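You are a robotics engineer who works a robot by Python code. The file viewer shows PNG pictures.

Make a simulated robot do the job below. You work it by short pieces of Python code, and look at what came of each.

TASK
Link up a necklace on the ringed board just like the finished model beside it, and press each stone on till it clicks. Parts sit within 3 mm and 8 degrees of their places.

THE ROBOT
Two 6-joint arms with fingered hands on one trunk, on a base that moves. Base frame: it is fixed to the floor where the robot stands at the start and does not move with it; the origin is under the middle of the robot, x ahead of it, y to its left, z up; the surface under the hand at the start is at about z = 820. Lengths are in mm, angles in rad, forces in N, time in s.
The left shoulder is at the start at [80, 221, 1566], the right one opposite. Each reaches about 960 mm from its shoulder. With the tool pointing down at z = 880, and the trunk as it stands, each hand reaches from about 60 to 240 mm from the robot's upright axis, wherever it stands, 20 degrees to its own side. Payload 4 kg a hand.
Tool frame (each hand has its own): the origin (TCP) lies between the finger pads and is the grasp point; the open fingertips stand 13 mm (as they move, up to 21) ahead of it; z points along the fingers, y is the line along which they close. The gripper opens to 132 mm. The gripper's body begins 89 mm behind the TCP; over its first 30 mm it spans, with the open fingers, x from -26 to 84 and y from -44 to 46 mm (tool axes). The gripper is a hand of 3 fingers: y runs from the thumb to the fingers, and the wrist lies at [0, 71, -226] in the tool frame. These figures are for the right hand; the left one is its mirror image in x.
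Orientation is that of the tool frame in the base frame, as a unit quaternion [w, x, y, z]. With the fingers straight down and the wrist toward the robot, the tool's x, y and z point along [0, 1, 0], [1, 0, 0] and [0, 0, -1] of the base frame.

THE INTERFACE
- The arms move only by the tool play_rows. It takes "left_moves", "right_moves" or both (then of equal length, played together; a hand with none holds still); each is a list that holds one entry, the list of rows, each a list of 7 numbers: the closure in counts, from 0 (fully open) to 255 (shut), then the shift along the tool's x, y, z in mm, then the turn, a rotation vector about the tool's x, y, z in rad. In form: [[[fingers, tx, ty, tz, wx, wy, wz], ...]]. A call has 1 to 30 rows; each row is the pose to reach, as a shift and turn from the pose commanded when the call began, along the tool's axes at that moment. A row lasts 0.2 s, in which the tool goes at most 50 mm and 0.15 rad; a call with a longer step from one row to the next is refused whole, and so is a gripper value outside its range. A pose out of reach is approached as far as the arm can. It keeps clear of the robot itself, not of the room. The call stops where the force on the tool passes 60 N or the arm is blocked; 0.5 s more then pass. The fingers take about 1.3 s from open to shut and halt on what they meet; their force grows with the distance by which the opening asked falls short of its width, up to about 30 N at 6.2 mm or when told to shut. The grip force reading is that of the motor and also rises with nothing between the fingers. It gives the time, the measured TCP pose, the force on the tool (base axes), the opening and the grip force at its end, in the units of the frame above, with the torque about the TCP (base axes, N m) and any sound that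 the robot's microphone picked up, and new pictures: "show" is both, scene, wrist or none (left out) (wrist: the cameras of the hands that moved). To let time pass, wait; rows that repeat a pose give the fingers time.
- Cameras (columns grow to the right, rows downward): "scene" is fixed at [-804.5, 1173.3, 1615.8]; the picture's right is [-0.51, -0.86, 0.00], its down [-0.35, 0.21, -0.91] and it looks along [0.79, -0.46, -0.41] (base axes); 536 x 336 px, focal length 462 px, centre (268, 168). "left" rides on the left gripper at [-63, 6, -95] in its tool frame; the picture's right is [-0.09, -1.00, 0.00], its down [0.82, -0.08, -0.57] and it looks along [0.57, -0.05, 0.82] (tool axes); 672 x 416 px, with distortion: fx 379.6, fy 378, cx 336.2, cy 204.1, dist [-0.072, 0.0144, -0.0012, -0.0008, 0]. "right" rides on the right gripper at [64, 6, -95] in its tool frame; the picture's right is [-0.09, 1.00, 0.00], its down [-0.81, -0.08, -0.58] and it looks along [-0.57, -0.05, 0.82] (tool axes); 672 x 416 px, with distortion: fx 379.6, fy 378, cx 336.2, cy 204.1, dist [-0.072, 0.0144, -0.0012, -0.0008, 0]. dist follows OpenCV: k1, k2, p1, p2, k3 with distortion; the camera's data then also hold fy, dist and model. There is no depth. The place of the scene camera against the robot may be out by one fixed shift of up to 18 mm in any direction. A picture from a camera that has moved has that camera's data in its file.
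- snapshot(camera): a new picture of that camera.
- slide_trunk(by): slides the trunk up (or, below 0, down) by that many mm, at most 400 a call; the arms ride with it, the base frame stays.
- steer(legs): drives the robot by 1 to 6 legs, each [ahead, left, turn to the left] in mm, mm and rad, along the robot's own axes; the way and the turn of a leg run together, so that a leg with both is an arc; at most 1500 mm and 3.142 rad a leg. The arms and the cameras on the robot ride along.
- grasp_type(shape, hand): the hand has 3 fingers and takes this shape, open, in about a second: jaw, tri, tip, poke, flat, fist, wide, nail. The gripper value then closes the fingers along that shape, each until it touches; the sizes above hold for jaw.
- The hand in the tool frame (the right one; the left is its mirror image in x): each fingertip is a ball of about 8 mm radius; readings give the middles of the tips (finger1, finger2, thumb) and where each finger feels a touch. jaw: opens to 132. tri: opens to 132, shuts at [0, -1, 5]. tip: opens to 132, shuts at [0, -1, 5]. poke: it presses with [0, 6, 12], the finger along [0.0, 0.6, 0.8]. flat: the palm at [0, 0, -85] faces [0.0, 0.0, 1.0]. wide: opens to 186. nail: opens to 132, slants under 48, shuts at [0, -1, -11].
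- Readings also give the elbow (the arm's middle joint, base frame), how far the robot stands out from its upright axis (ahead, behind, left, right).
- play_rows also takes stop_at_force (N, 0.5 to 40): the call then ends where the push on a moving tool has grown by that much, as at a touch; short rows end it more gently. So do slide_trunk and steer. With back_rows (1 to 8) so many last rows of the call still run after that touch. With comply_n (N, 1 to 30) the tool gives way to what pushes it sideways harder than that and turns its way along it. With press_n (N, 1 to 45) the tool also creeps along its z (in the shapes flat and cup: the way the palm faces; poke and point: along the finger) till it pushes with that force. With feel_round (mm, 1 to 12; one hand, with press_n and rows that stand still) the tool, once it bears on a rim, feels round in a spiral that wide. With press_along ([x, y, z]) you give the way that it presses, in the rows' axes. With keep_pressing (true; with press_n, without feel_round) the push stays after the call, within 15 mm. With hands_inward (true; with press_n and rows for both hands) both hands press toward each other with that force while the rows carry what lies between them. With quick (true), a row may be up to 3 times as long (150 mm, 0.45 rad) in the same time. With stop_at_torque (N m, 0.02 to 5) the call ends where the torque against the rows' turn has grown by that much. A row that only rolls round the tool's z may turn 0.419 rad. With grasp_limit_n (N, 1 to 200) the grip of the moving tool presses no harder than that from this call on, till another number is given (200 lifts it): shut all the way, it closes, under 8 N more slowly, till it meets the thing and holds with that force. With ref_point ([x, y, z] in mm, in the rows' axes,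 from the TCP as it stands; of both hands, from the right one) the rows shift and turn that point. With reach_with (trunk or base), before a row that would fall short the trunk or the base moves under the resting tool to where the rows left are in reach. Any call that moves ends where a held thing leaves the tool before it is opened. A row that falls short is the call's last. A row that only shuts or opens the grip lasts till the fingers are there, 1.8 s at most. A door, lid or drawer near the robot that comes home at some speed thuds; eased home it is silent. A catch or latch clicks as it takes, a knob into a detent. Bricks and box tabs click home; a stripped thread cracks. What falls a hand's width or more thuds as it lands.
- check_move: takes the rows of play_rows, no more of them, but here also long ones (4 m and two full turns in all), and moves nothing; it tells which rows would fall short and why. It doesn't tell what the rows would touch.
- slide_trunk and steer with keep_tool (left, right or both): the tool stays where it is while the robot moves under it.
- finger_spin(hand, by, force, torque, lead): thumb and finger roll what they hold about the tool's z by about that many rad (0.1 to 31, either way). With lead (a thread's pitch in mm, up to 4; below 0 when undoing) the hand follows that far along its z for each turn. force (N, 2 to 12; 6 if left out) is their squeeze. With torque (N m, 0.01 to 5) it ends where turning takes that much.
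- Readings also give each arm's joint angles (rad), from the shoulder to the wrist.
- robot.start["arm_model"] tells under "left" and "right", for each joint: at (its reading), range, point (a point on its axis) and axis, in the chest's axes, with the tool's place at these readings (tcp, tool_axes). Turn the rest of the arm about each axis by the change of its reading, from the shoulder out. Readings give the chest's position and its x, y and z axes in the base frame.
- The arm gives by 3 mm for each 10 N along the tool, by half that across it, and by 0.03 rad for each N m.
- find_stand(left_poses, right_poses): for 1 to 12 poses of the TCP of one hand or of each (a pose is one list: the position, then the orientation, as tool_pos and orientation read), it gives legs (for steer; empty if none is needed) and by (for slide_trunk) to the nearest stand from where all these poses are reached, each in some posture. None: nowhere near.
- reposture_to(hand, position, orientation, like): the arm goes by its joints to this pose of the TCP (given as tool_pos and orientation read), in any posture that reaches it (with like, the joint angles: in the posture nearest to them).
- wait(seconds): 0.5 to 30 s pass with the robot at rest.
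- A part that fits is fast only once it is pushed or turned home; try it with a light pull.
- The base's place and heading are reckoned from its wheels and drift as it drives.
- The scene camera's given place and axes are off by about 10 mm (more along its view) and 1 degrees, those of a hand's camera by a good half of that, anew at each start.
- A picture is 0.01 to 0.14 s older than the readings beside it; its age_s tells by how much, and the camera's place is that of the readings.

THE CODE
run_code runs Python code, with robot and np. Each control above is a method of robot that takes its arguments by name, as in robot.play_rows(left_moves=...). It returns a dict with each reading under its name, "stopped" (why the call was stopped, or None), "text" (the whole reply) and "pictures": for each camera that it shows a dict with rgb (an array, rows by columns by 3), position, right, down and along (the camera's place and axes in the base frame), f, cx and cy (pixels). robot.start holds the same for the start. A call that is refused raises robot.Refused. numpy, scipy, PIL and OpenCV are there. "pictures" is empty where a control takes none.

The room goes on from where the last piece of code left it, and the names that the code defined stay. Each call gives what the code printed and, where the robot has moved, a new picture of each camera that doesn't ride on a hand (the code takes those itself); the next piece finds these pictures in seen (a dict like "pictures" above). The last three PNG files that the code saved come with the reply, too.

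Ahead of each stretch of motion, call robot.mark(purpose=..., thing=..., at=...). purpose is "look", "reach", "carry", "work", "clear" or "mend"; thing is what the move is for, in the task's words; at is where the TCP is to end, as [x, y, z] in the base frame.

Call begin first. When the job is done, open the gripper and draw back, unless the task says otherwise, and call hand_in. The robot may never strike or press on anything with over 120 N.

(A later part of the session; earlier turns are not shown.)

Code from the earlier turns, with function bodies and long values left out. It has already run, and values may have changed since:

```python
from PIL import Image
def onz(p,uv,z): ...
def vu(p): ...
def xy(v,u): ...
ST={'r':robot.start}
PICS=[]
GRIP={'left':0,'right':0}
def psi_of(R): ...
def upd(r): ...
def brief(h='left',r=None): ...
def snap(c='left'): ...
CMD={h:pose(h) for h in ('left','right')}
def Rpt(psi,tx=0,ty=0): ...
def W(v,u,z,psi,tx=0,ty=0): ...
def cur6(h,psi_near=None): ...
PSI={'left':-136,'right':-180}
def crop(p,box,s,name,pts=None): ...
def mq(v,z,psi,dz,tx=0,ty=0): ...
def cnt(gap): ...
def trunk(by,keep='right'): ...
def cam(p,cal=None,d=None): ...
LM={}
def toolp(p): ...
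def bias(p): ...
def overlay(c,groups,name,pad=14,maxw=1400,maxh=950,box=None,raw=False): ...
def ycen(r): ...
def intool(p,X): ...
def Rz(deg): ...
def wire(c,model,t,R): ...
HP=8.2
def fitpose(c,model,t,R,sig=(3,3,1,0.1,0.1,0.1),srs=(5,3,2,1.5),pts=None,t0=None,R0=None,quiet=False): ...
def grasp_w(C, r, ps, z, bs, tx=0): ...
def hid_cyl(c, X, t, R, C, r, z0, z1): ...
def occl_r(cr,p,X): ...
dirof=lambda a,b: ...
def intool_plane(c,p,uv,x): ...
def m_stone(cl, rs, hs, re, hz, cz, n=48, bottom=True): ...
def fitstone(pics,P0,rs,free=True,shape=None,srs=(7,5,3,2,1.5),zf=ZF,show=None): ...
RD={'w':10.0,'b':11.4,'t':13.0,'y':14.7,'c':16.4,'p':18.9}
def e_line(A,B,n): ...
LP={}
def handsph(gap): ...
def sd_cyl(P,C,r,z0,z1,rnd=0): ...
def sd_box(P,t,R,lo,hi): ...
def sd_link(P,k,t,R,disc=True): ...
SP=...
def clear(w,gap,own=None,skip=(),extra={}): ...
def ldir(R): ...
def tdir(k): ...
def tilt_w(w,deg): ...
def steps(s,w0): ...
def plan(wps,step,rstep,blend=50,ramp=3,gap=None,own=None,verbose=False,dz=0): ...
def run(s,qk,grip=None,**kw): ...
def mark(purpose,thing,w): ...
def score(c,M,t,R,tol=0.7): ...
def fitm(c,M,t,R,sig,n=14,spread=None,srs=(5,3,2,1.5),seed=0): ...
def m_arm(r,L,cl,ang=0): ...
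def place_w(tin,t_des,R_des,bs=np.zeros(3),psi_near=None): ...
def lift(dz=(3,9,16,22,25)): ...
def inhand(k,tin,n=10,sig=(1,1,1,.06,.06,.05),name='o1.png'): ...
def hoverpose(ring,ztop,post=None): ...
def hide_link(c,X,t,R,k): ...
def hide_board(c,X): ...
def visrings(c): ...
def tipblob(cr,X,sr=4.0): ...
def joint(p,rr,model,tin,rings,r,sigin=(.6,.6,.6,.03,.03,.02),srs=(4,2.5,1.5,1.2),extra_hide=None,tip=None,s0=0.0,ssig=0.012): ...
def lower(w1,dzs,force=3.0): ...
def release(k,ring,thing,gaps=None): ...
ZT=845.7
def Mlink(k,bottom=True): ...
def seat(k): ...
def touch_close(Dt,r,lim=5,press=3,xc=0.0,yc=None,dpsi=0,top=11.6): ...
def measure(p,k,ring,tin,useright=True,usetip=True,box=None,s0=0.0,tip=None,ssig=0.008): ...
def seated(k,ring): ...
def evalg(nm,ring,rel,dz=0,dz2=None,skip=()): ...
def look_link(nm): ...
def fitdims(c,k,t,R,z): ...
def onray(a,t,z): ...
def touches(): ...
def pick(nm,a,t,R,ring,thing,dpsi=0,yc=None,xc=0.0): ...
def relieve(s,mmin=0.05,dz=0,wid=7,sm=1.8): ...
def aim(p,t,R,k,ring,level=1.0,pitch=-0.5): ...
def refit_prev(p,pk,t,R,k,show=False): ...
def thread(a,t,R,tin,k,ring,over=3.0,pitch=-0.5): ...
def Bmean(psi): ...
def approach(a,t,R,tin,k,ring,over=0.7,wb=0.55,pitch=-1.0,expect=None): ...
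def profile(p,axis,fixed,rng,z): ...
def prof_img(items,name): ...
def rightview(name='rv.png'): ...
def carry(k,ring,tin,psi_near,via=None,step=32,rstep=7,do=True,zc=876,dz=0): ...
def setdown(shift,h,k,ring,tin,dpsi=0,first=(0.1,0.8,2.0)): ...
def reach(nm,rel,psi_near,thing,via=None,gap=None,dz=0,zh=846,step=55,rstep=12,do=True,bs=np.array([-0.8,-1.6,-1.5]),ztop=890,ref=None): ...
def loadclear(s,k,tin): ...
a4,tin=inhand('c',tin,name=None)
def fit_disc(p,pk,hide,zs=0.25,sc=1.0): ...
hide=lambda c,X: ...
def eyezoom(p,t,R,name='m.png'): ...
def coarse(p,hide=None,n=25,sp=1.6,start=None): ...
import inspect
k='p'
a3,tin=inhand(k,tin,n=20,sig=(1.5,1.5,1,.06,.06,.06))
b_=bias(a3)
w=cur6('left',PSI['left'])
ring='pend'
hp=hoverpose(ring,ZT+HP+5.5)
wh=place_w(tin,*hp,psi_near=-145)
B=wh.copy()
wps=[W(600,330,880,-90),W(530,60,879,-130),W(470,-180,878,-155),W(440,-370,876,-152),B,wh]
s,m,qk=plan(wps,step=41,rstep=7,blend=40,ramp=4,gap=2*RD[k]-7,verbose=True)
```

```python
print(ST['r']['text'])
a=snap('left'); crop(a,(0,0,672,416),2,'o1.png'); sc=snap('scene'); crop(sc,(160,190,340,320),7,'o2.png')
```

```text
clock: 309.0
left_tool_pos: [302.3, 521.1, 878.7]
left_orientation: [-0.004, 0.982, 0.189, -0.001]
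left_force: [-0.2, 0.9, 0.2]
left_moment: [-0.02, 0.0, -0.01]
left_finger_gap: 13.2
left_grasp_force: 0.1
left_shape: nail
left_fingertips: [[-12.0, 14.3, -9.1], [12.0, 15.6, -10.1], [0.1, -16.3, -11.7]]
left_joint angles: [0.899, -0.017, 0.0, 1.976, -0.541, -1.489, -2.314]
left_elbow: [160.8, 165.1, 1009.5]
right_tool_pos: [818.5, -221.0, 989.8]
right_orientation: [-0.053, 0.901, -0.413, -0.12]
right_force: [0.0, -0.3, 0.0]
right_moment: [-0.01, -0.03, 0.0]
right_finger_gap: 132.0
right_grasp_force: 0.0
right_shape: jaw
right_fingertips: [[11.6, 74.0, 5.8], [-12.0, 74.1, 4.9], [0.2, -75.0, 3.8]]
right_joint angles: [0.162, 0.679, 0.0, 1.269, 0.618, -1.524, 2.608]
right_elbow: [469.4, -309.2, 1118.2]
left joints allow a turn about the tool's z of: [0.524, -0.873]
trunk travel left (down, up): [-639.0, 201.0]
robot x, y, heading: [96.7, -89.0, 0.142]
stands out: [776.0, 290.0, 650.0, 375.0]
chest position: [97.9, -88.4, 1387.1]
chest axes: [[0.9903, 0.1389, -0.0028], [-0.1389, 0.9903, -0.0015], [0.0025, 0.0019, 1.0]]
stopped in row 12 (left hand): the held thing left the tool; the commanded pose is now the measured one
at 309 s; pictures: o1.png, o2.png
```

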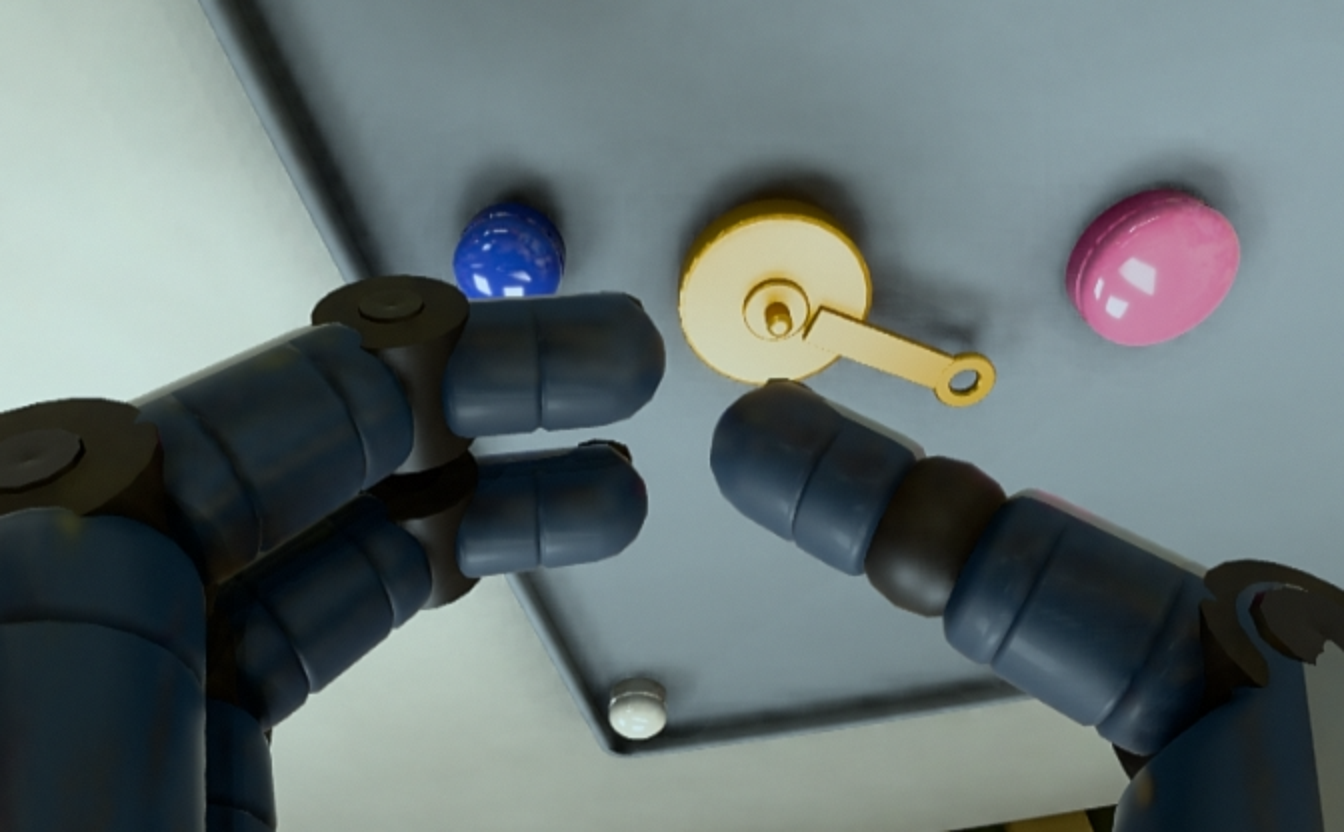

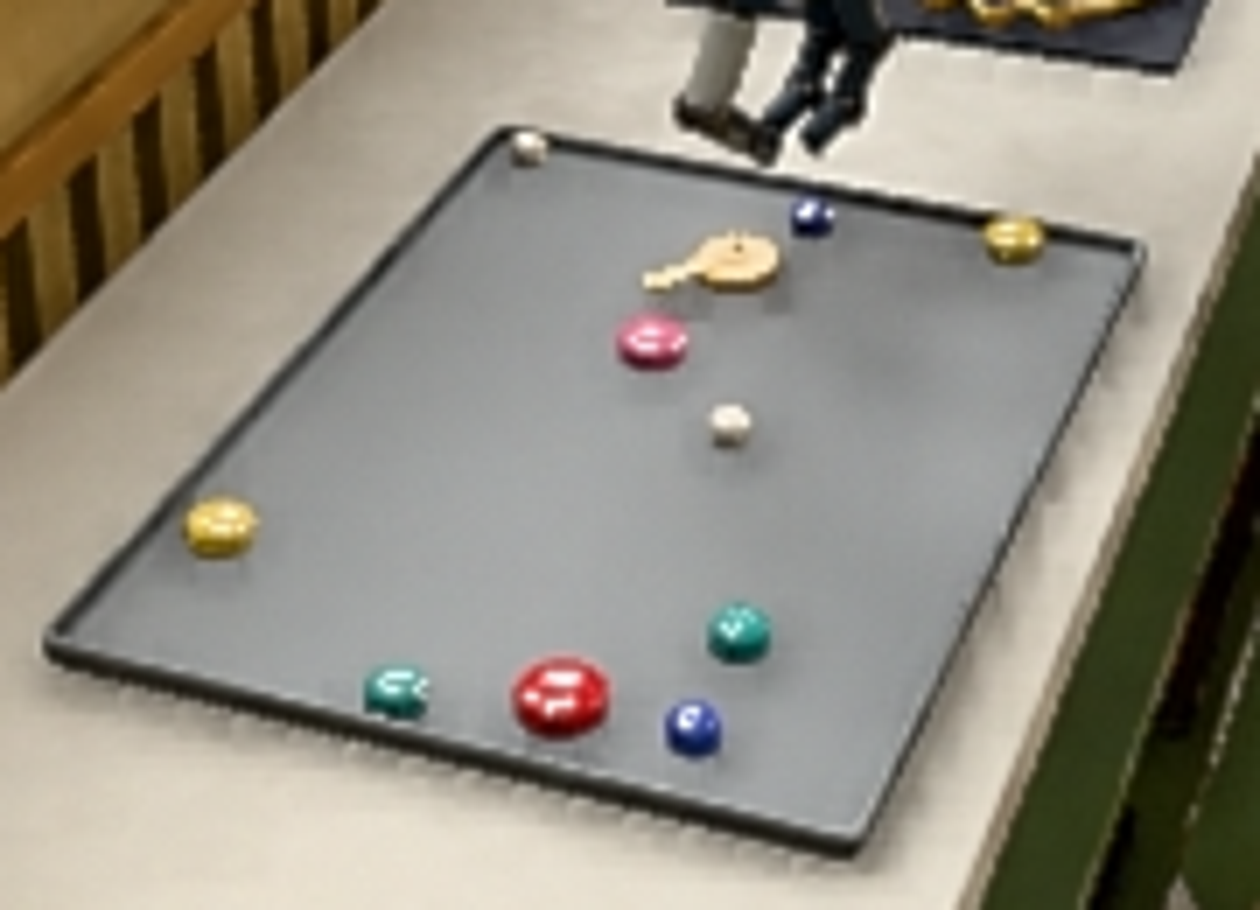

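```python
ap=a
t,R=fitpose(cam(ap),Mlink('p'),np.r_[xy(572,215),834],Rz(55)) if False else (None,None)
c=cam(ap); D=onz(c,np.array([388,152.]),834)[0]; E=onz(c,np.array([482,189.]),836)[0]; print(vu(D),vu(E),np.degrees(np.arctan2(*(vu(E)-vu(D))[::-1])))
t,R=fitm(c,Mlink('p'),np.r_[D[:2],834],Rz(np.degrees(np.arctan2(*(vu(E)-vu(D))[::-1]))),sig=(3,3,.7,.003,.003,.06),n=20); LP['p']=(t,R)
rr=snap('right'); Image.fromarray(np.vstack([np.hstack([rr['rgb'],PICS[8]['rgb']]),np.hstack([PICS[9]['rgb'],overlay(c,[wire(c,Mlink('p'),t,R)],None,box=(0,0,672,416),maxw=672)])])).save('o1.png')
sc=snap('scene'); crop(sc,(320,35,400,125),10,'o2.png')
import types
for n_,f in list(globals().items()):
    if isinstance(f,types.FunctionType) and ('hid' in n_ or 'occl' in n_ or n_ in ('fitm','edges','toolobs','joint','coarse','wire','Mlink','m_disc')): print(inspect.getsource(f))
```

```text
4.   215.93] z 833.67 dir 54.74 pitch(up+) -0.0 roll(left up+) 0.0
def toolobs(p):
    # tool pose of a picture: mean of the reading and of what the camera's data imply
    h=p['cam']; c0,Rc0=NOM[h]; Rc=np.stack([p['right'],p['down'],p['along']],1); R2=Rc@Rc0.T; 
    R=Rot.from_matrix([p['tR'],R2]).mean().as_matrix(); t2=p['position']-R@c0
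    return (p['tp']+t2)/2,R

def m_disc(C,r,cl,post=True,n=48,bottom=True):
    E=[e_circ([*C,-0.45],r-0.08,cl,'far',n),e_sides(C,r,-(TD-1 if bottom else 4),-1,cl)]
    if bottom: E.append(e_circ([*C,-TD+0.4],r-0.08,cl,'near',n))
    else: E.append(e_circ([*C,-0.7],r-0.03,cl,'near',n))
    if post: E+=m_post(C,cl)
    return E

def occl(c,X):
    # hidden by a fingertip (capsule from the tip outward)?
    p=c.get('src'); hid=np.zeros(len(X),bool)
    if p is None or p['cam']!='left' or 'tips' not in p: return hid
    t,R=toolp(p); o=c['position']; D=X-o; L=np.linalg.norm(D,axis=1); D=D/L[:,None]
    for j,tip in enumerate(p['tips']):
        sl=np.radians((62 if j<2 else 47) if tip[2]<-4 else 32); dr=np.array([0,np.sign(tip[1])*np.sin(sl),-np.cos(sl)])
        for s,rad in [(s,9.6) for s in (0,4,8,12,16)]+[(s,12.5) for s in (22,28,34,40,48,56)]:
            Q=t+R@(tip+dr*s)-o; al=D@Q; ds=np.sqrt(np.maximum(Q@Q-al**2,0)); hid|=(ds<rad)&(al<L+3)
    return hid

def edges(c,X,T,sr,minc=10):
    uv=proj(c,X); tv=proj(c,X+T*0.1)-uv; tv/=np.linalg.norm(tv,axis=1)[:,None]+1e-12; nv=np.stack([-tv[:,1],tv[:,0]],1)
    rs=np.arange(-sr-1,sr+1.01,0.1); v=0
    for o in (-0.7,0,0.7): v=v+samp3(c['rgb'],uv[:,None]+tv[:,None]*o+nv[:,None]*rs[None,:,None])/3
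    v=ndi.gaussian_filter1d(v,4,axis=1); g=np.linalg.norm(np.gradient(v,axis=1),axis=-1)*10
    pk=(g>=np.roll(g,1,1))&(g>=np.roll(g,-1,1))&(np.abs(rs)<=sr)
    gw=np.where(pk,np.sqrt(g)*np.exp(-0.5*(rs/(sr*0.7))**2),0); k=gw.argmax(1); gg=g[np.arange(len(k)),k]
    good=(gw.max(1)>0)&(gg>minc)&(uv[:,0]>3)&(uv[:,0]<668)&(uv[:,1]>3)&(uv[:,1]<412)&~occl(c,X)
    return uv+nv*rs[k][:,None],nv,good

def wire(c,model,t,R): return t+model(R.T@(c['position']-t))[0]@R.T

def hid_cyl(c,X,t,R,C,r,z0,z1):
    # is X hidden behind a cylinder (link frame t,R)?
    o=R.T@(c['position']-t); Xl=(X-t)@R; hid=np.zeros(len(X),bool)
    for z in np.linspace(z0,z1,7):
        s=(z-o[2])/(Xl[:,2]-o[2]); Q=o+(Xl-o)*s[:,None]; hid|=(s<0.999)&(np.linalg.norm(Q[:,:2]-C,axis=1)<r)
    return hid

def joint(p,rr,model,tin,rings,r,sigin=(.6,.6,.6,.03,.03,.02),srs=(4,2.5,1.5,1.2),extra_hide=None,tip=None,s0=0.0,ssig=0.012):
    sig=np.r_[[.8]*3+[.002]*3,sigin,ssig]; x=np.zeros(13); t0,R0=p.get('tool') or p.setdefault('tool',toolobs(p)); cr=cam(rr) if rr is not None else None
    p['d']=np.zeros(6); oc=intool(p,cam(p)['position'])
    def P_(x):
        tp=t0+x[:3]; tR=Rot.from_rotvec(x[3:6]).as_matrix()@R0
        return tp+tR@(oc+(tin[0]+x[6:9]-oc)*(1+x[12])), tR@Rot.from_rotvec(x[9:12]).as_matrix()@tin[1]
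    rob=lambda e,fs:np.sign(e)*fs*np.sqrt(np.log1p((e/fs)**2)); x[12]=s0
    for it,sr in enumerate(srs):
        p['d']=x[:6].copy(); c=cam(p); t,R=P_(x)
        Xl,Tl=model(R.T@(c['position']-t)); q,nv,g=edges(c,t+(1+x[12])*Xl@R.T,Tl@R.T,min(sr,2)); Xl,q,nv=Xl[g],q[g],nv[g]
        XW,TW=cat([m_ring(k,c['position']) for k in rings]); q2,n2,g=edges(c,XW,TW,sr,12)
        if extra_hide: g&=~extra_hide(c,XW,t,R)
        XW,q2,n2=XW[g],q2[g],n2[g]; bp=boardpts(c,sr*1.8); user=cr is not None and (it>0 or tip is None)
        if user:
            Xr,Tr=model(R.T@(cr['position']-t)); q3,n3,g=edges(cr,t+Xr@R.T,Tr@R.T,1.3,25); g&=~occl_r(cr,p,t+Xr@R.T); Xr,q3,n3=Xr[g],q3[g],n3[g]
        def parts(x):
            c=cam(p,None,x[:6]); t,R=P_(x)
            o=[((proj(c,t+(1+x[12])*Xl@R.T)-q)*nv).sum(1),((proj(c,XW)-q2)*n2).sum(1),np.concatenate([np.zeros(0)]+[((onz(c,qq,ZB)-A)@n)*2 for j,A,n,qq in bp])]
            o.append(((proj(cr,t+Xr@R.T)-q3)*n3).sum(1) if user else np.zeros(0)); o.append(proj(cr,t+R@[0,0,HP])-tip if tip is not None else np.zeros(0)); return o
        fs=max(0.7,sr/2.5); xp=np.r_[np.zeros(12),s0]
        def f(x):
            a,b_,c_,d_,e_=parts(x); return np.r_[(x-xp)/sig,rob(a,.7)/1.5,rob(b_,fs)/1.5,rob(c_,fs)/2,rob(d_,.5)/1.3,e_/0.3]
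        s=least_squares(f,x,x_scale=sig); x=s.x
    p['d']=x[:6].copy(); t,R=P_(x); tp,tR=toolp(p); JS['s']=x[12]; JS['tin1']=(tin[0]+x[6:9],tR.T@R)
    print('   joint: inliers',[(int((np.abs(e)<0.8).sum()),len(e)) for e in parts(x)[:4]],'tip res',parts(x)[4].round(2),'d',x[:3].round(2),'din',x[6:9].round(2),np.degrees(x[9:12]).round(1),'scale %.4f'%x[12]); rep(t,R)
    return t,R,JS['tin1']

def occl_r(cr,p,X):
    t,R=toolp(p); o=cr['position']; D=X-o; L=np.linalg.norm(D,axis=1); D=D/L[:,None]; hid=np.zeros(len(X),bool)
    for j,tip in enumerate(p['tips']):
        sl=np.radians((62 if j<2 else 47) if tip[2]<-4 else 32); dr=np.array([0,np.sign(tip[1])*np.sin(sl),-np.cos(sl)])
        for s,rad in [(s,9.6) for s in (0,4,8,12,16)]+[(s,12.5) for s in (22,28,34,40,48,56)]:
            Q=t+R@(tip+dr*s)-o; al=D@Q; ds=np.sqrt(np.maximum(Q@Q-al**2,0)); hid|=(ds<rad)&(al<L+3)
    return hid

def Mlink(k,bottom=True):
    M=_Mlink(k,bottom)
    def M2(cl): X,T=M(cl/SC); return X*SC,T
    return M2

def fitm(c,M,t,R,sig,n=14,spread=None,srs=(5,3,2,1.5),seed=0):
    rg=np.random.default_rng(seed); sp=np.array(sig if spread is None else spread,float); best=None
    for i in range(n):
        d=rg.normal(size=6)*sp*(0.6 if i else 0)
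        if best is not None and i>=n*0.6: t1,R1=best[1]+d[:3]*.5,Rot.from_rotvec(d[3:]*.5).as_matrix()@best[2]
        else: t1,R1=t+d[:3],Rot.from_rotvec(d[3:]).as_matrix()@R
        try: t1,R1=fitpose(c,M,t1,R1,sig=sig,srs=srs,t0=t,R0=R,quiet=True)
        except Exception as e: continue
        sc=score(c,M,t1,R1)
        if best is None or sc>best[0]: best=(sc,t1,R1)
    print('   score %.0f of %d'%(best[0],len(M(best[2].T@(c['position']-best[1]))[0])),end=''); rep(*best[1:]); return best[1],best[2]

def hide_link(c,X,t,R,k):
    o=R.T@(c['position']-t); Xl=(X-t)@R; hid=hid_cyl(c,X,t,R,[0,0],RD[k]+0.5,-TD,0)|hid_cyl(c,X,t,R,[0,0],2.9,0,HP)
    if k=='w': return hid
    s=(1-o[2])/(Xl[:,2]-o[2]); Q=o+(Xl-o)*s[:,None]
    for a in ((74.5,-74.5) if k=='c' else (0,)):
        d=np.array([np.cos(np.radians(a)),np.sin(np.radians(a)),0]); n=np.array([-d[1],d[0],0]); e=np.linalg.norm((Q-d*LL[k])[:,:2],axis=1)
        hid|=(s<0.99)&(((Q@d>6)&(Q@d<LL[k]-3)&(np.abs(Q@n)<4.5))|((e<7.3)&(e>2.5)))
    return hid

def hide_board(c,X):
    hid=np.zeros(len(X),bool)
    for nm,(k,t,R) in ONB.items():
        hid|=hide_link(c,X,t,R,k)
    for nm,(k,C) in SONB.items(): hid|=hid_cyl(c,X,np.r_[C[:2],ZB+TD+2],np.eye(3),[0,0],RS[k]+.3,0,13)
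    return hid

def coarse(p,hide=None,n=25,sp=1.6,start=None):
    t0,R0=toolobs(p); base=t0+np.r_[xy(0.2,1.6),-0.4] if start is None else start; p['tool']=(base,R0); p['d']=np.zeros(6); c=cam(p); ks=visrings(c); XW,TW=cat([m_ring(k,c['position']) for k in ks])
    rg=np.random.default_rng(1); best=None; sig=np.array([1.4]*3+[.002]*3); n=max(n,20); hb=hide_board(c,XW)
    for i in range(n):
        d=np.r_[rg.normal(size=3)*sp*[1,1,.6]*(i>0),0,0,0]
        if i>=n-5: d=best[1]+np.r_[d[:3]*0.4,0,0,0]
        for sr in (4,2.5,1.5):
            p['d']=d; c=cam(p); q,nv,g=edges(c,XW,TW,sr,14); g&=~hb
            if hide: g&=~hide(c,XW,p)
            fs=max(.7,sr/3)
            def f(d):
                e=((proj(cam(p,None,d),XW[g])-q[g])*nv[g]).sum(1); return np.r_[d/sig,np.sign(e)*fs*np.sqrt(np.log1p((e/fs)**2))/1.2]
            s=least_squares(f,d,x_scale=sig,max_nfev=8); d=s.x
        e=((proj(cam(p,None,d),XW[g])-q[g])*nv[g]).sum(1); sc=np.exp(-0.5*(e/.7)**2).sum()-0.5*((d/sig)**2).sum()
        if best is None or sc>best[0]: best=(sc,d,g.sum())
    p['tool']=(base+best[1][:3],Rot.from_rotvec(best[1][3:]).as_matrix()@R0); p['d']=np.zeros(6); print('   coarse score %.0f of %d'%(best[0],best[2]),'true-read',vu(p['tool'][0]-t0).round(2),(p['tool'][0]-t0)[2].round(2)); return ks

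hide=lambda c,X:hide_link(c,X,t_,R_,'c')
at 309 s; pictures: o1.png, o2.png
```

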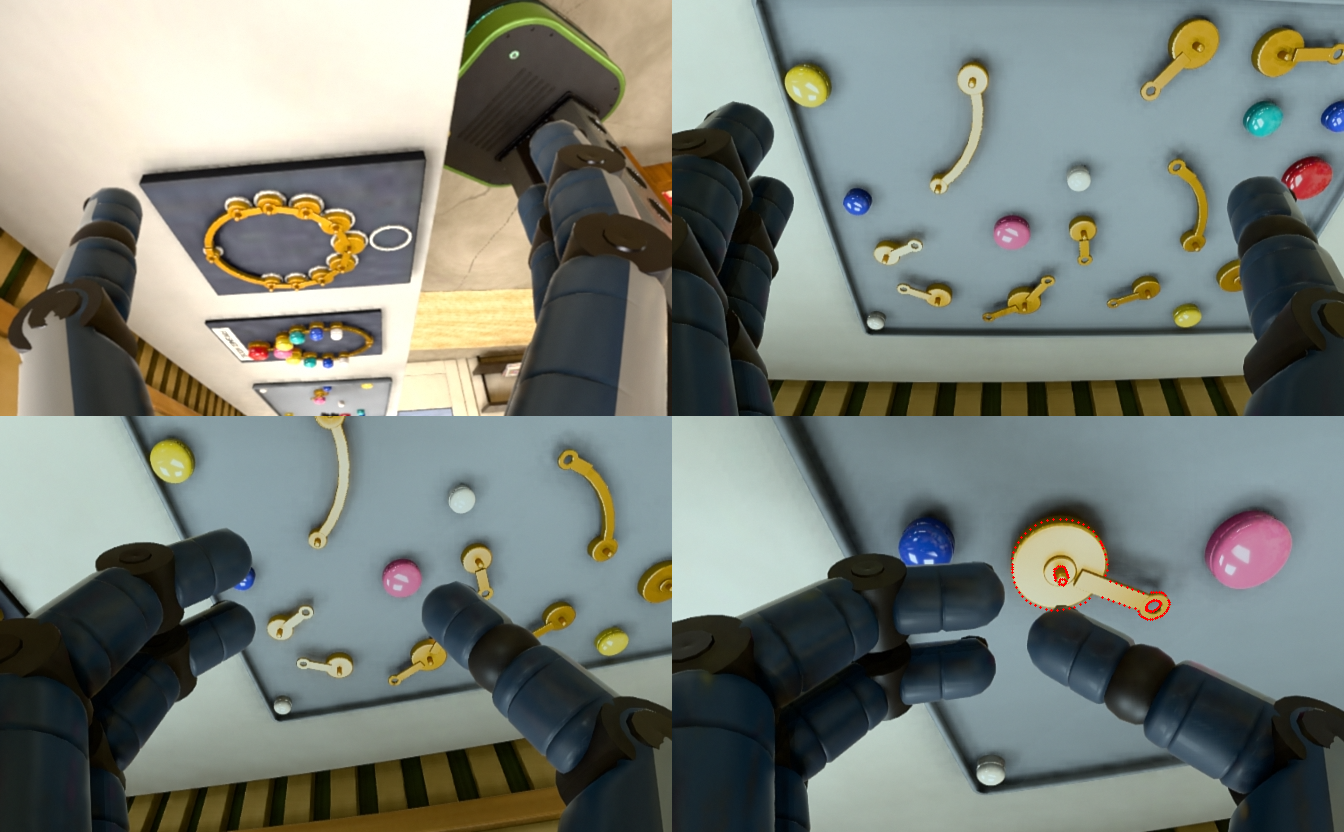

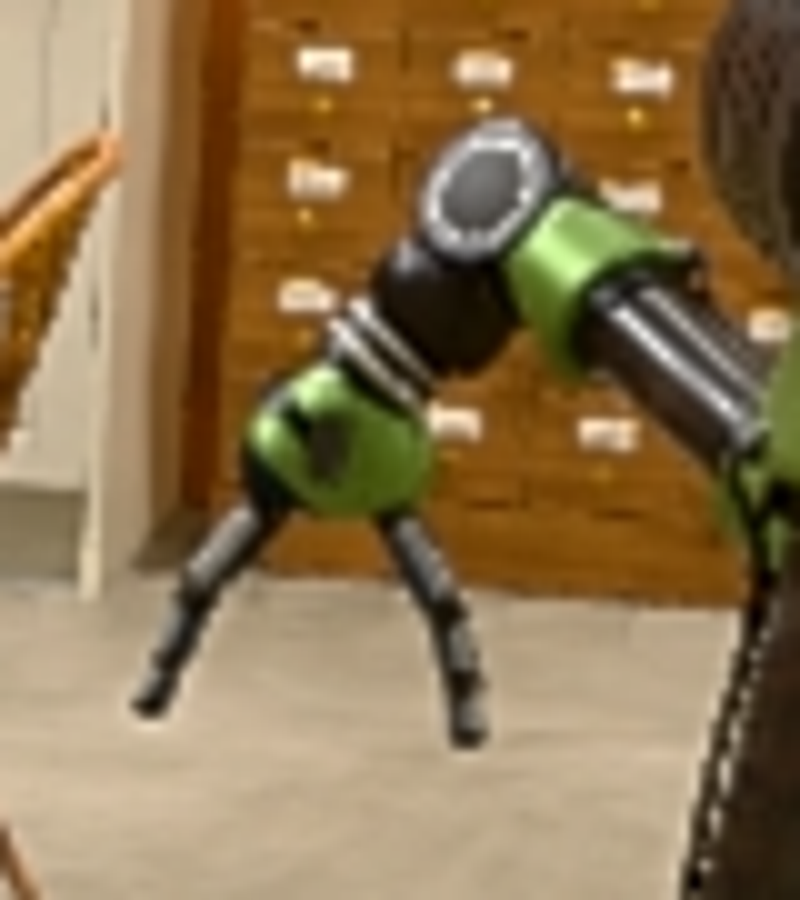

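```python
t,R=LP['p']; print(vu(t),ldir(R)); SH=[]
xb=fitstone([ap],(560,168),9.9,show=SH); xp=fitstone([ap],(593,291.5),14.9,show=SH); Image.fromarray(np.hstack(SH)).save('o2.png')
ps=ldir(R)-126; wg=grasp_w(t,RD['p'],ps,868,Bmean(ps)); PSI['left']=cur6('left',-109)[3]
print(mq(vu(wg),868,ps,0),mq(vu(wg),838,ps,0),[mq(vu(LM['pend']),z,-126,60) for z in (850,865,885)])
mark('mend','pendant link',np.r_[wg[:2],838])
r=upd(robot.grasp_type(shape='jaw',hand='left')); GRIP['left']=0.; brief(); print(r['left_fingertips'])
s,m,qk=plan([wg],step=20,rstep=7,blend=20,ramp=3)
gs=np.interp(np.arange(len(s)),[-1,max(1,len(s)-4)],[0,cnt(2*RD['p']+6)])
run(s,qk,grip=gs,grasp_limit_n=20); print(ST['r']['left_fingertips'])
a=snap('left'); crop(a,(0,0,672,416),2,'o1.png')
```

```text
[583.99749179 215.93130945] 54.73573308235636
stone vu [562.2 168.2] rs 10.16 re-rs -0.11 hz 8.64 cz 5.48 top 14.1 med 0.11 n 22 offs [0. 0.]
stone vu [594.6 290.9] rs 15.07 re-rs 0.13 hz 8.33 cz 6.15 top 14.5 med 0.11 n 52 offs [0. 0.]
(np.float64(0.18798873132874006), np.float64(-1.7773274521777163)) (np.float64(0.2516920537093166), np.float64(-1.7199481967974668)) [(np.float64(0.1420008577483114), np.float64(-1.0460510917684163)), (np.float64(0.10018059497540754), np.float64(-1.0762035187295202)), (np.float64(0.04796861065268487), np.float64(-1.1154277164205917))]
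left t=310.1 pos [301.3 519.7 880.1] vu [566.9 198.6] psi -108.9 zax [-0.004  0.009 -1.   ] F [0.0, 0.2, -0.8] gap 130.2 gf 0.0 stopped None
[[-12.8, 68.6, 7.3], [11.6, 69.6, 7.1], [-0.1, -70.8, 4.9]]
   rows 9 margin 0.19 max step 4 mm 0.109 rad
left t=313.3 pos [299.9 544.2 869.5] vu [581.8 218.2] psi -71.3 zax [-0.002  0.003 -1.   ] F [-0.4, -0.5, -0.6] gap 43.7 gf 0.0 stopped None
[[-12.0, 28.1, 5.2], [12.3, 30.1, 5.0], [-0.4, -31.0, 3.2]]
at 313 s; pictures: scene, o2.png, o1.png
```

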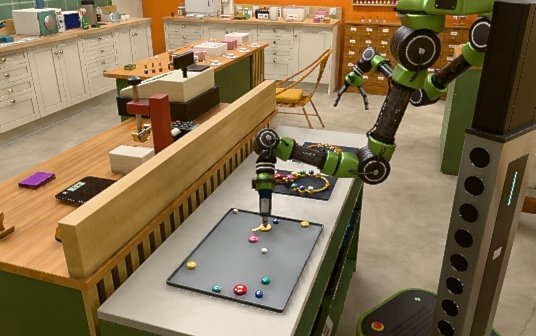

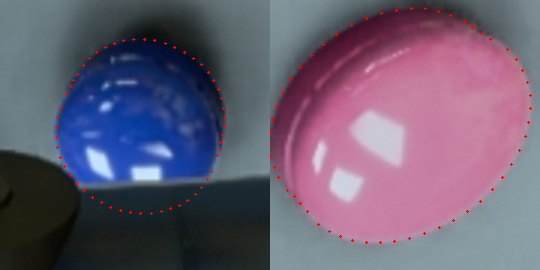

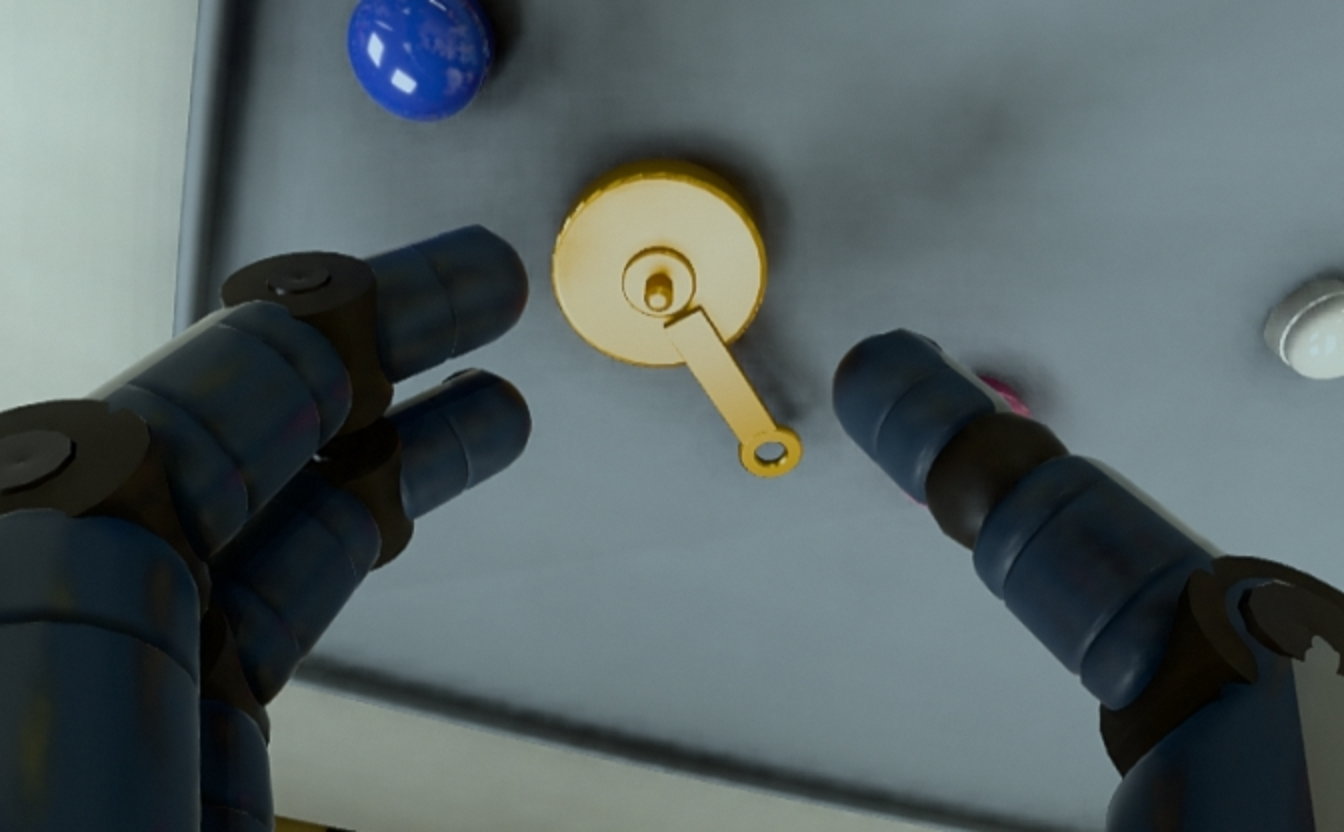

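```python
def onx(p,uv,x):
    c=cam(p); X=onz(c,np.array(uv,float),800)[0]; o=intool(p,c['position']); d=intool(p,X)-o; return o+d*(x-o[0])/d[0]
for nm,uv,x in (('f1 tip',(236,140),-12),('f1 dip cap',(149,141),-22.5),('f1 pip cap',(12,228),-24.5),('f2 tip',(240,211),12),('f2 dip',(185,247),12),('th tip',(444,192),0),('th ip',(498,240),0),('th mp cap',(645,305),-13)):
    print(nm,onx(a,uv,x).round(1))
print('nail pic')
for nm,uv,x in (('f1 tip',(298,180),-12),('f1 dip cap',(195,152),-22.5),('th tip',(388,227),0),('th ip',(467,268),0)):
    print(nm,onx(ap,uv,x).round(1))
print(ap['tips'])
crop(a,(90,90,560,300),3,'o1.png')
```

```text
f1 tip [-12.   28.3   6.1]
f1 dip cap [-22.5  40.2 -17.5]
f1 pip cap [-24.5  46.3 -48.5]
f2 tip [12.  28.7  6. ]
f2 dip [ 12.   40.  -11.4]
th tip [  0.  -31.6   6.3]
th ip [  0.  -41.  -14.5]
th mp cap [-13.  -52.6 -45.7]
nail pic
f1 tip [-12.   10.2 -11.8]
f1 dip cap [-22.5  29.9 -20.7]
th tip [  0.  -12.8 -12. ]
th ip [  0.  -29.7 -25.2]
[[-12.   14.3  -9.1]
 [ 12.   15.6 -10.1]
 [  0.1 -16.3 -11.7]]
at 313 s; pictures: o1.png
```

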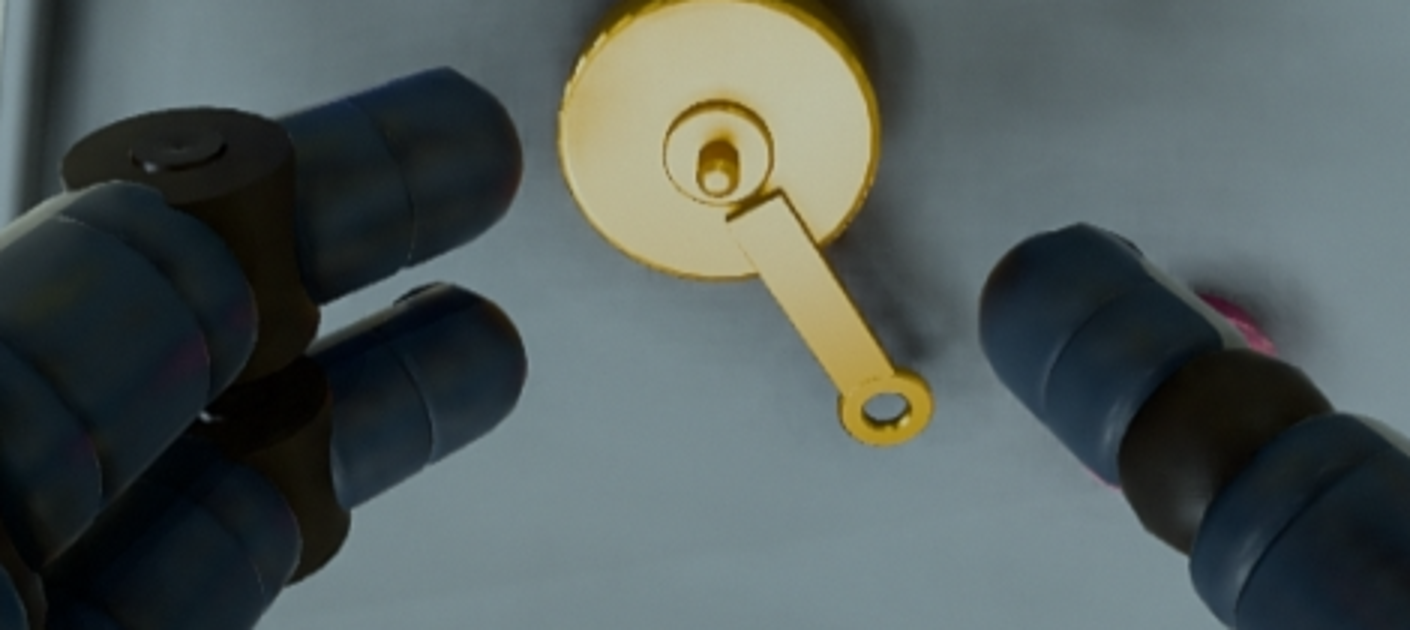

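```python
handsph_nail=handsph
def handsph(gap):
    yf=gap/2+7.3; yt=gap/2+9.1; S=[]
    def cap(A,B,r0,r1,n):
        for s in np.linspace(0,1,n): S.append([*(np.array(A)*(1-s)+np.array(B)*s),r0*(1-s)+r1*s])
    for x in (-12,12):
        cap((x,yf,5.2),(x,yf+11.5,-14),8.2,9.3,6); cap((x,yf+11.5,-14),(x,yf+19,-46),10.5,12.5,7); cap((x,yf+19,-46),(x,40,-88),13,13,4)
    cap((0,-yt,3.8),(0,-yt-10,-15),8.4,9.5,6); cap((0,-yt-10,-15),(0,-yt-21,-44),10.5,13.5,7); cap((0,-yt-21,-44),(0,-40,-90),14,14,4)
    return np.array(S)
def _fing(tip,j):
    if tip[2]<-4:
        sl=np.radians(62 if j<2 else 47); dr=np.array([0,np.sign(tip[1])*np.sin(sl),-np.cos(sl)])
        return [(tip+dr*s,rad) for s,rad in [(s,9.6) for s in (0,4,8,12,16)]+[(s,12.5) for s in (22,28,34,40,48,56)]]
    sg=1 if j<2 else -1; A=tip+[0,sg*(11.5 if j<2 else 10),-19]; B=A+([0,7.5,-32] if j<2 else [0,-11,-29])
    return [(tip+(A-tip)*s,9.4) for s in (0,.2,.4,.6,.8)]+[(A+(B-A)*s,12.3) for s in (0,.2,.4,.6,.8,1,1.3)]
def occl_r(cr,p,X):
    t,R=toolp(p); o=cr['position']; D=X-o; L=np.linalg.norm(D,axis=1); D=D/L[:,None]; hid=np.zeros(len(X),bool)
    for j,tip in enumerate(p['tips']):
        for Q,rad in _fing(tip,j):
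            Q=t+R@Q-o; al=D@Q; ds=np.sqrt(np.maximum(Q@Q-al**2,0)); hid|=(ds<rad)&(al<L+3)
    return hid
def occl(c,X):
    p=c.get('src')
    if p is None or p['cam']!='left' or 'tips' not in p: return np.zeros(len(X),bool)
    return occl_r(c,p,X)
SP['b1']=xy(562.2,168.2); SP['p']=xy(594.6,290.9)
a,t,R,Dt=look_link('p'); print(vu(t),t[2],ldir(R))
c=cam(a); tp,tR=toolp(a); G=[]
for j,tip in enumerate(a['tips']):
    C=tp+tR@tip; e=(C-c['position']); e/=np.linalg.norm(e); a1=np.cross(e,[0,0,1.]); a1/=np.linalg.norm(a1); b1=np.cross(e,a1); an=np.linspace(0,6.28,40); G.append(C+8*(np.cos(an)[:,None]*a1+np.sin(an)[:,None]*b1))
G=[np.vstack(G),np.array([tp+tR@[0,-34.2,13.4]])]
overlay(c,G,'o2.png',box=(150,90,520,300))
w=grasp_w(t,RD['p'],ldir(R)-126,838.5,np.zeros(3)); print(clear(w,43.7,own='p'))
print(mq(vu(LM['pend']),850,-126,60)); t2,R2=seat('pend'); print(clear(grasp_w(t2,RD['p'],-126,850,np.zeros(3)),41))
```

```text
score 105 of 148   pose vu [582.42 215.99] z 835.57 dir 53.63 pitch(up+) 0.1 roll(left up+) 0.1
   in tool [-0.5   2.77 34.25] rel -124.9 [-1.7  0.4  1.1]
o1.png box (100, 10, 572, 400) scale 2
[582.41750508 215.99270976] 835.5692047985632 53.63378394215627
o2.png box (150, 90, 520, 300) scale 3
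[('b1', 4.0), ('p', 14.9), ('rim', 27.3)]
(np.float64(0.14081592003556587), np.float64(-1.0487077867455286))
[('Bcen', 12.5), ('ByL', 14.5), ('ByR', 39.2)]
at 313 s; pictures: o1.png, o2.png
```

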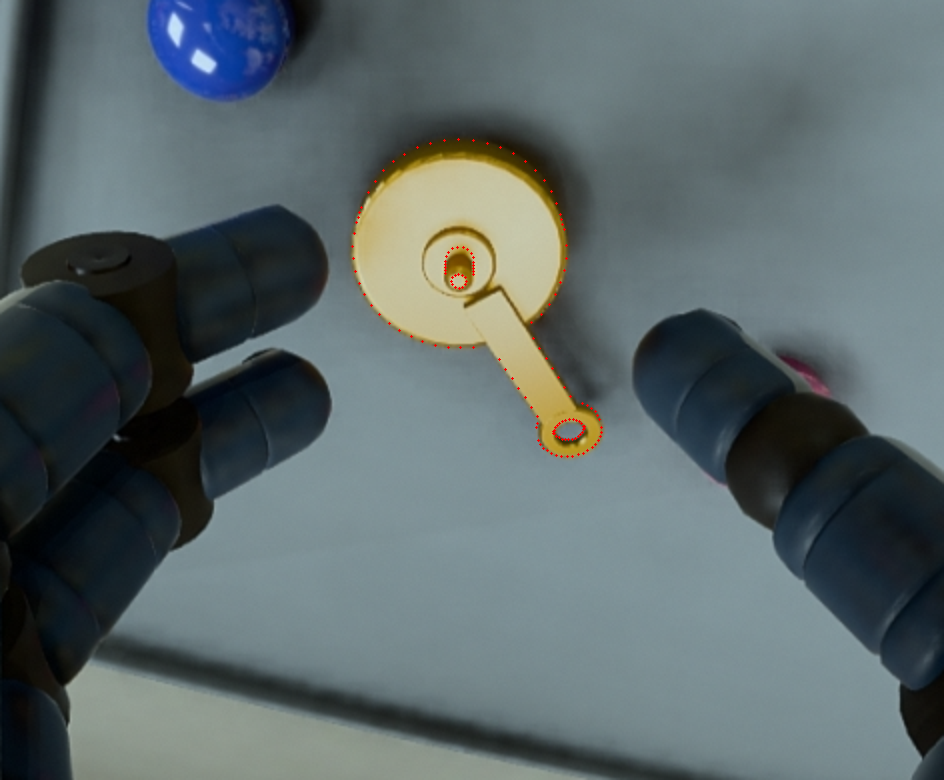

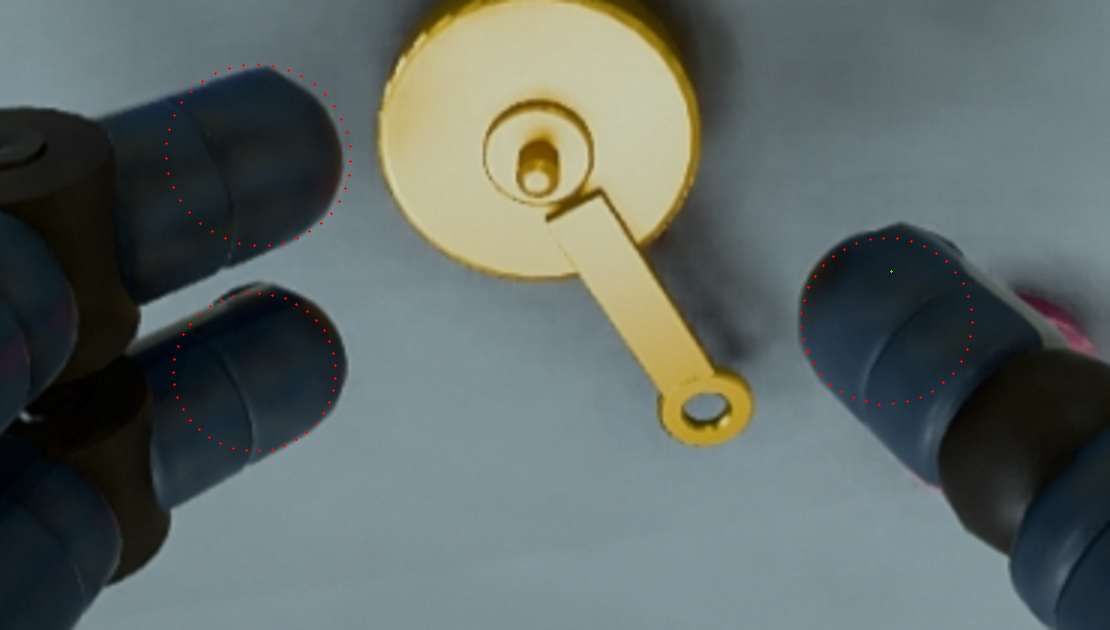

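```python
k='p'; Dt=intool(a,onray(a,t,834.6)); Rin=toolp(a)[1].T@R; print(Dt,ycen(RD[k]))
touch_close(Dt,RD[k],lim=8,press=4,dpsi=0,top=-6.2,xc=-0.5)
tin=(np.array([0,ycen(RD[k])-1.5,5.5]),Rin); print(touches())
a2,tin=inhand(k,tin,n=20,sig=(1.5,1.5,1.5,.08,.08,.08)); print(ST['r']['left_mean force'])
```

```text
[-2.72604020e-02  2.74989471e+00  3.52223245e+01] 1.562454569140769
left t=316.1 pos [304.3 544.5 840.6] vu [585.3 215.5] psi -71.3 zax [-0.002  0.003 -1.   ] F [0.0, -0.1, 0.2] gap 44.1 gf 0.1 stopped stopped in row 9 (left hand): the force on the tool changed by as much as was asked; the commanded pose now lies on the row's line, as far along as the tool got
left t=318.0 pos [304.8 544.  840.3] vu [585.4 214.8] psi -71.3 zax [-0.     0.004 -1.   ] F [0.4, 0.6, 2.2] gap 32.0 gf 8.3 stopped None
   >> left_touch: [[-11.2, 20.2, 8.0], [9.3, 17.8, 8.5], [0.4, -17.3, 6.4]]
[[-12.1, 24.1, 4.9], [12.3, 23.0, 4.9], [0.0, -24.1, 3.1]]
3
   score 103 of 148   pose vu [583.39 214.3 ] z 835.33 dir 53.61 pitch(up+) 0.6 roll(left up+) 1.1
   in tool [-2.19  0.79  4.19] turn vs before [ 1.2 -0.3  0. ]
o1.png box (239, 77, 449, 321) scale 2
[0.68, -0.14, 3.06]
at 318 s; pictures: scene, o1.png
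```

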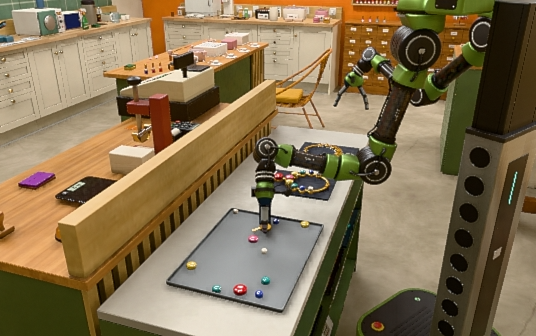

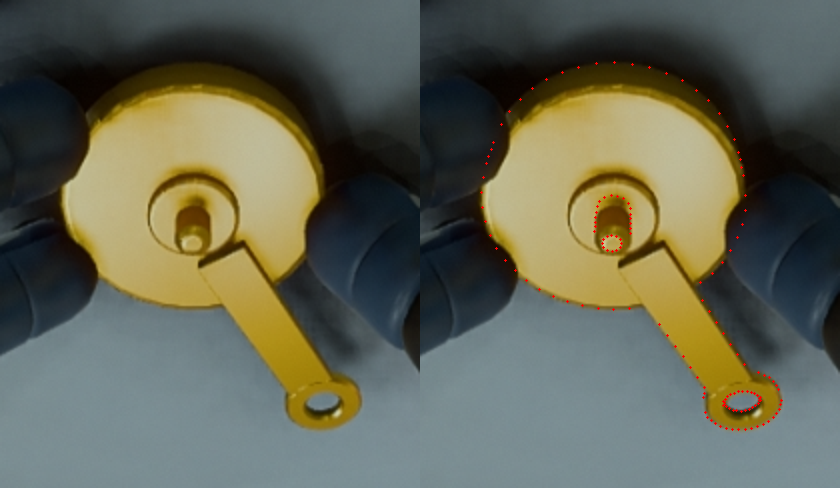

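```python
for p in PICS:
    if p.get('cam')=='left' and 'tips' in p and p['id']>55:
        tp=p['tips']; print(p['id'],vu(p['tp']).round(),round(p['tp'][2],1),'psi %.0f'%psi_of(p['tR']),'span %.1f'%((tp[0,1]+tp[1,1])/2-tp[2,1]),'z',tp[:,2])
```

```text
56 [606. 452.] 822.6 psi -70 span 27.9 z [-11.2 -10.9 -13.8]
57 [606. 451.] 841.2 psi -70 span 28.5 z [-11.1 -10.9 -13.8]
58 [659.  29.] 864.1 psi -150 span 28.5 z [-11.1 -10.9 -13.8]
59 [ 579. -523.] 851.3 psi -219 span 27.8 z [-10.4 -11.8 -13.8]
61 [ 577. -523.] 847.8 psi -213 span 27.1 z [-10.1 -11.8 -12.8]
63 [ 579. -526.] 842.0 psi -213 span 27.1 z [-10.1 -10.9 -12.8]
65 [ 576. -524.] 842.5 psi -214 span 27.1 z [-10.1 -10.9 -12.8]
67 [ 576. -524.] 842.5 psi -214 span 27.1 z [-10.1 -10.9 -12.8]
69 [ 579. -527.] 837.0 psi -213 span 26.8 z [-10.1 -11.3 -12.8]
71 [ 578. -525.] 837.4 psi -214 span 27.6 z [-10.1 -11.  -12.5]
73 [ 577. -526.] 838.4 psi -214 span 45.9 z [-10.9 -11.7 -13.5]
75 [591. 351.] 844.0 psi 109 span 48.2 z [-12.  -10.5 -11.6]
76 [595. 349.] 822.6 psi 109 span 31.7 z [-11.2 -11.2 -12.2]
77 [594. 348.] 847.0 psi 109 span 31.4 z [-11.2  -9.1 -12.2]
78 [ 548. -530.] 849.0 psi 104 span 30.4 z [-10.9 -11.  -12.2]
81 [ 550. -529.] 839.8 psi 104 span 30.4 z [-10.9 -11.  -12.2]
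83 [ 549. -531.] 837.4 psi 104 span 30.4 z [ -9.7 -11.  -12.2]
85 [ 549. -531.] 837.2 psi 104 span 44.9 z [ -9.8  -9.9 -11.4]
88 [674. 222.] 844.7 psi -37 span 48.2 z [-10.2 -11.2 -12.3]
89 [673. 219.] 845.9 psi -39 span 35.5 z [-11.2 -10.8 -12. ]
90 [ 516. -521.] 848.2 psi 60 span 35.0 z [-10.9 -10.8 -12. ]
92 [ 514. -523.] 838.5 psi 59 span 35.0 z [-10.9 -10.8 -12. ]
94 [ 514. -523.] 835.7 psi 59 span 35.0 z [-10.9 -10.8 -12. ]
96 [ 514. -523.] 835.6 psi 59 span 47.2 z [-10.7 -10.4 -11.7]
98 [619. 182.] 845.4 psi -169 span 45.8 z [-11.3 -11.1 -11.7]
99 [621. 182.] 847.0 psi -167 span 31.4 z [ -9.6  -9.7 -12.5]
100 [ 545. -382.] 850.4 psi 69 span 31.1 z [ -9.6 -11.5 -12.5]
102 [ 544. -382.] 838.4 psi 71 span 31.4 z [-10.  -11.5 -12.5]
105 [ 543. -381.] 843.0 psi 70 span 31.4 z [-10.  -11.5 -12.5]
107 [ 543. -380.] 838.3 psi 70 span 31.4 z [-10.  -11.5 -12.5]
109 [ 544. -382.] 838.2 psi 70 span 44.8 z [-10.6 -11.4 -12. ]
111 [665. 422.] 846.2 psi -196 span 48.5 z [ -9.9 -11.2 -12.4]
112 [670. 421.] 845.8 psi -197 span 35.2 z [-11.3 -11.1 -12.4]
113 [ 515. -389.] 847.9 psi -114 span 35.5 z [-11.3 -11.1 -12.8]
115 [ 515. -391.] 842.1 psi -113 span 35.5 z [-11.3 -11.1 -12.8]
117 [ 513. -392.] 835.6 psi -113 span 34.8 z [-10.4 -12.  -11.8]
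119 [ 513. -392.] 835.6 psi -113 span 46.9 z [-11.2 -11.4 -11.9]
121 [442. 462.] 843.5 psi -46 span 51.2 z [-10.2 -10.7 -12.4]
123 [446. 462.] 847.3 psi -47 span 39.4 z [-11.5 -11.5 -12.3]
124 [ 490. -495.] 846.2 psi -184 span 39.4 z [-11.5 -11.5 -12.3]
126 [ 490. -494.] 845.2 psi -185 span 39.4 z [-11.5 -11.5 -12.3]
128 [ 489. -496.] 834.7 psi -185 span 39.4 z [-11.5 -11.5 -12.3]
130 [ 489. -496.] 834.3 psi -185 span 51.0 z [-11.  -10.7 -12.1]
132 [439. 407.] 844.9 psi -102 span 51.0 z [-11.  -10.7 -12.1]
133 [444. 406.] 847.0 psi -103 span 39.6 z [-10.7 -11.1 -11.9]
134 [ 487. -417.] 847.4 psi -20 span 31.0 z [-12.3 -10.8 -13.3]
137 [ 485. -415.] 846.0 psi -20 span 53.0 z [-11.  -11.2 -12.2]
139 [ 486. -414.] 838.5 psi -24 span 38.3 z [-10.  -10.3 -13.3]
141 [ 486. -416.] 837.2 psi -24 span 38.7 z [-10.  -10.3 -12.1]
143 [ 488. -418.] 836.7 psi -23 span 38.2 z [-10.  -11.4 -12.1]
145 [ 488. -416.] 837.2 psi -23 span 50.2 z [ -9.4 -10.6 -12. ]
147 [680. 308.] 845.9 psi -136 span 55.5 z [ -9.5  -9.5 -11.4]
149 [684. 306.] 847.3 psi -136 span 43.4 z [-10.4  -9.8 -12.2]
150 [ 521. -372.] 884.0 psi -15 span 29.2 z [-10.8 -12.  -12. ]
153 [ 542. -345.] 859.6 psi -192 span 56.7 z [ -9.8 -11.3 -12.2]
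154 [ 541. -351.] 834.4 psi -192 span 43.3 z [-11.5 -11.6 -12.8]
155 [ 479. -455.] 846.3 psi -158 span 43.3 z [-11.5 -11.6 -12.8]
158 [ 478. -453.] 841.6 psi -158 span 43.3 z [-11.5 -11.6 -12.8]
160 [ 478. -455.] 840.4 psi -158 span 43.3 z [-11.5 -11.6 -12.8]
163 [ 478. -457.] 841.2 psi -157 span 43.3 z [-11.5 -11.6 -12.8]
165 [ 478. -455.] 838.7 psi -157 span 41.8 z [-10.7 -11.6 -12.2]
168 [ 478. -456.] 836.2 psi -157 span 41.4 z [-10.7 -10.6 -12.2]
170 [ 478. -456.] 835.8 psi -157 span 55.9 z [-10.9 -11.1 -11.3]
172 [655. 510.] 992.6 psi -63 span 60.8 z [ -9.7 -10.7 -11.7]
174 [655. 510.] 848.2 psi -63 span 60.8 z [ -9.7 -10.7 -11.7]
175 [651. 510.] 823.2 psi -63 span 47.3 z [-11.2 -10.8 -12.8]
176 [652. 510.] 881.0 psi -63 span 47.3 z [-11.2 -10.8 -12.8]
177 [569. 199.] 878.7 psi -109 span 31.2 z [ -9.1 -10.1 -11.7]
178 [569. 199.] 878.7 psi -109 span 31.2 z [ -9.1 -10.1 -11.7]
182 [582. 218.] 869.5 psi -71 span 60.1 z [5.2 5.  3.2]
183 [582. 218.] 869.5 psi -71 span 60.1 z [5.2 5.  3.2]
184 [585. 215.] 840.3 psi -71 span 47.7 z [4.9 4.9 3.1]
at 318 s; pictures: none, as the robot has not moved
```

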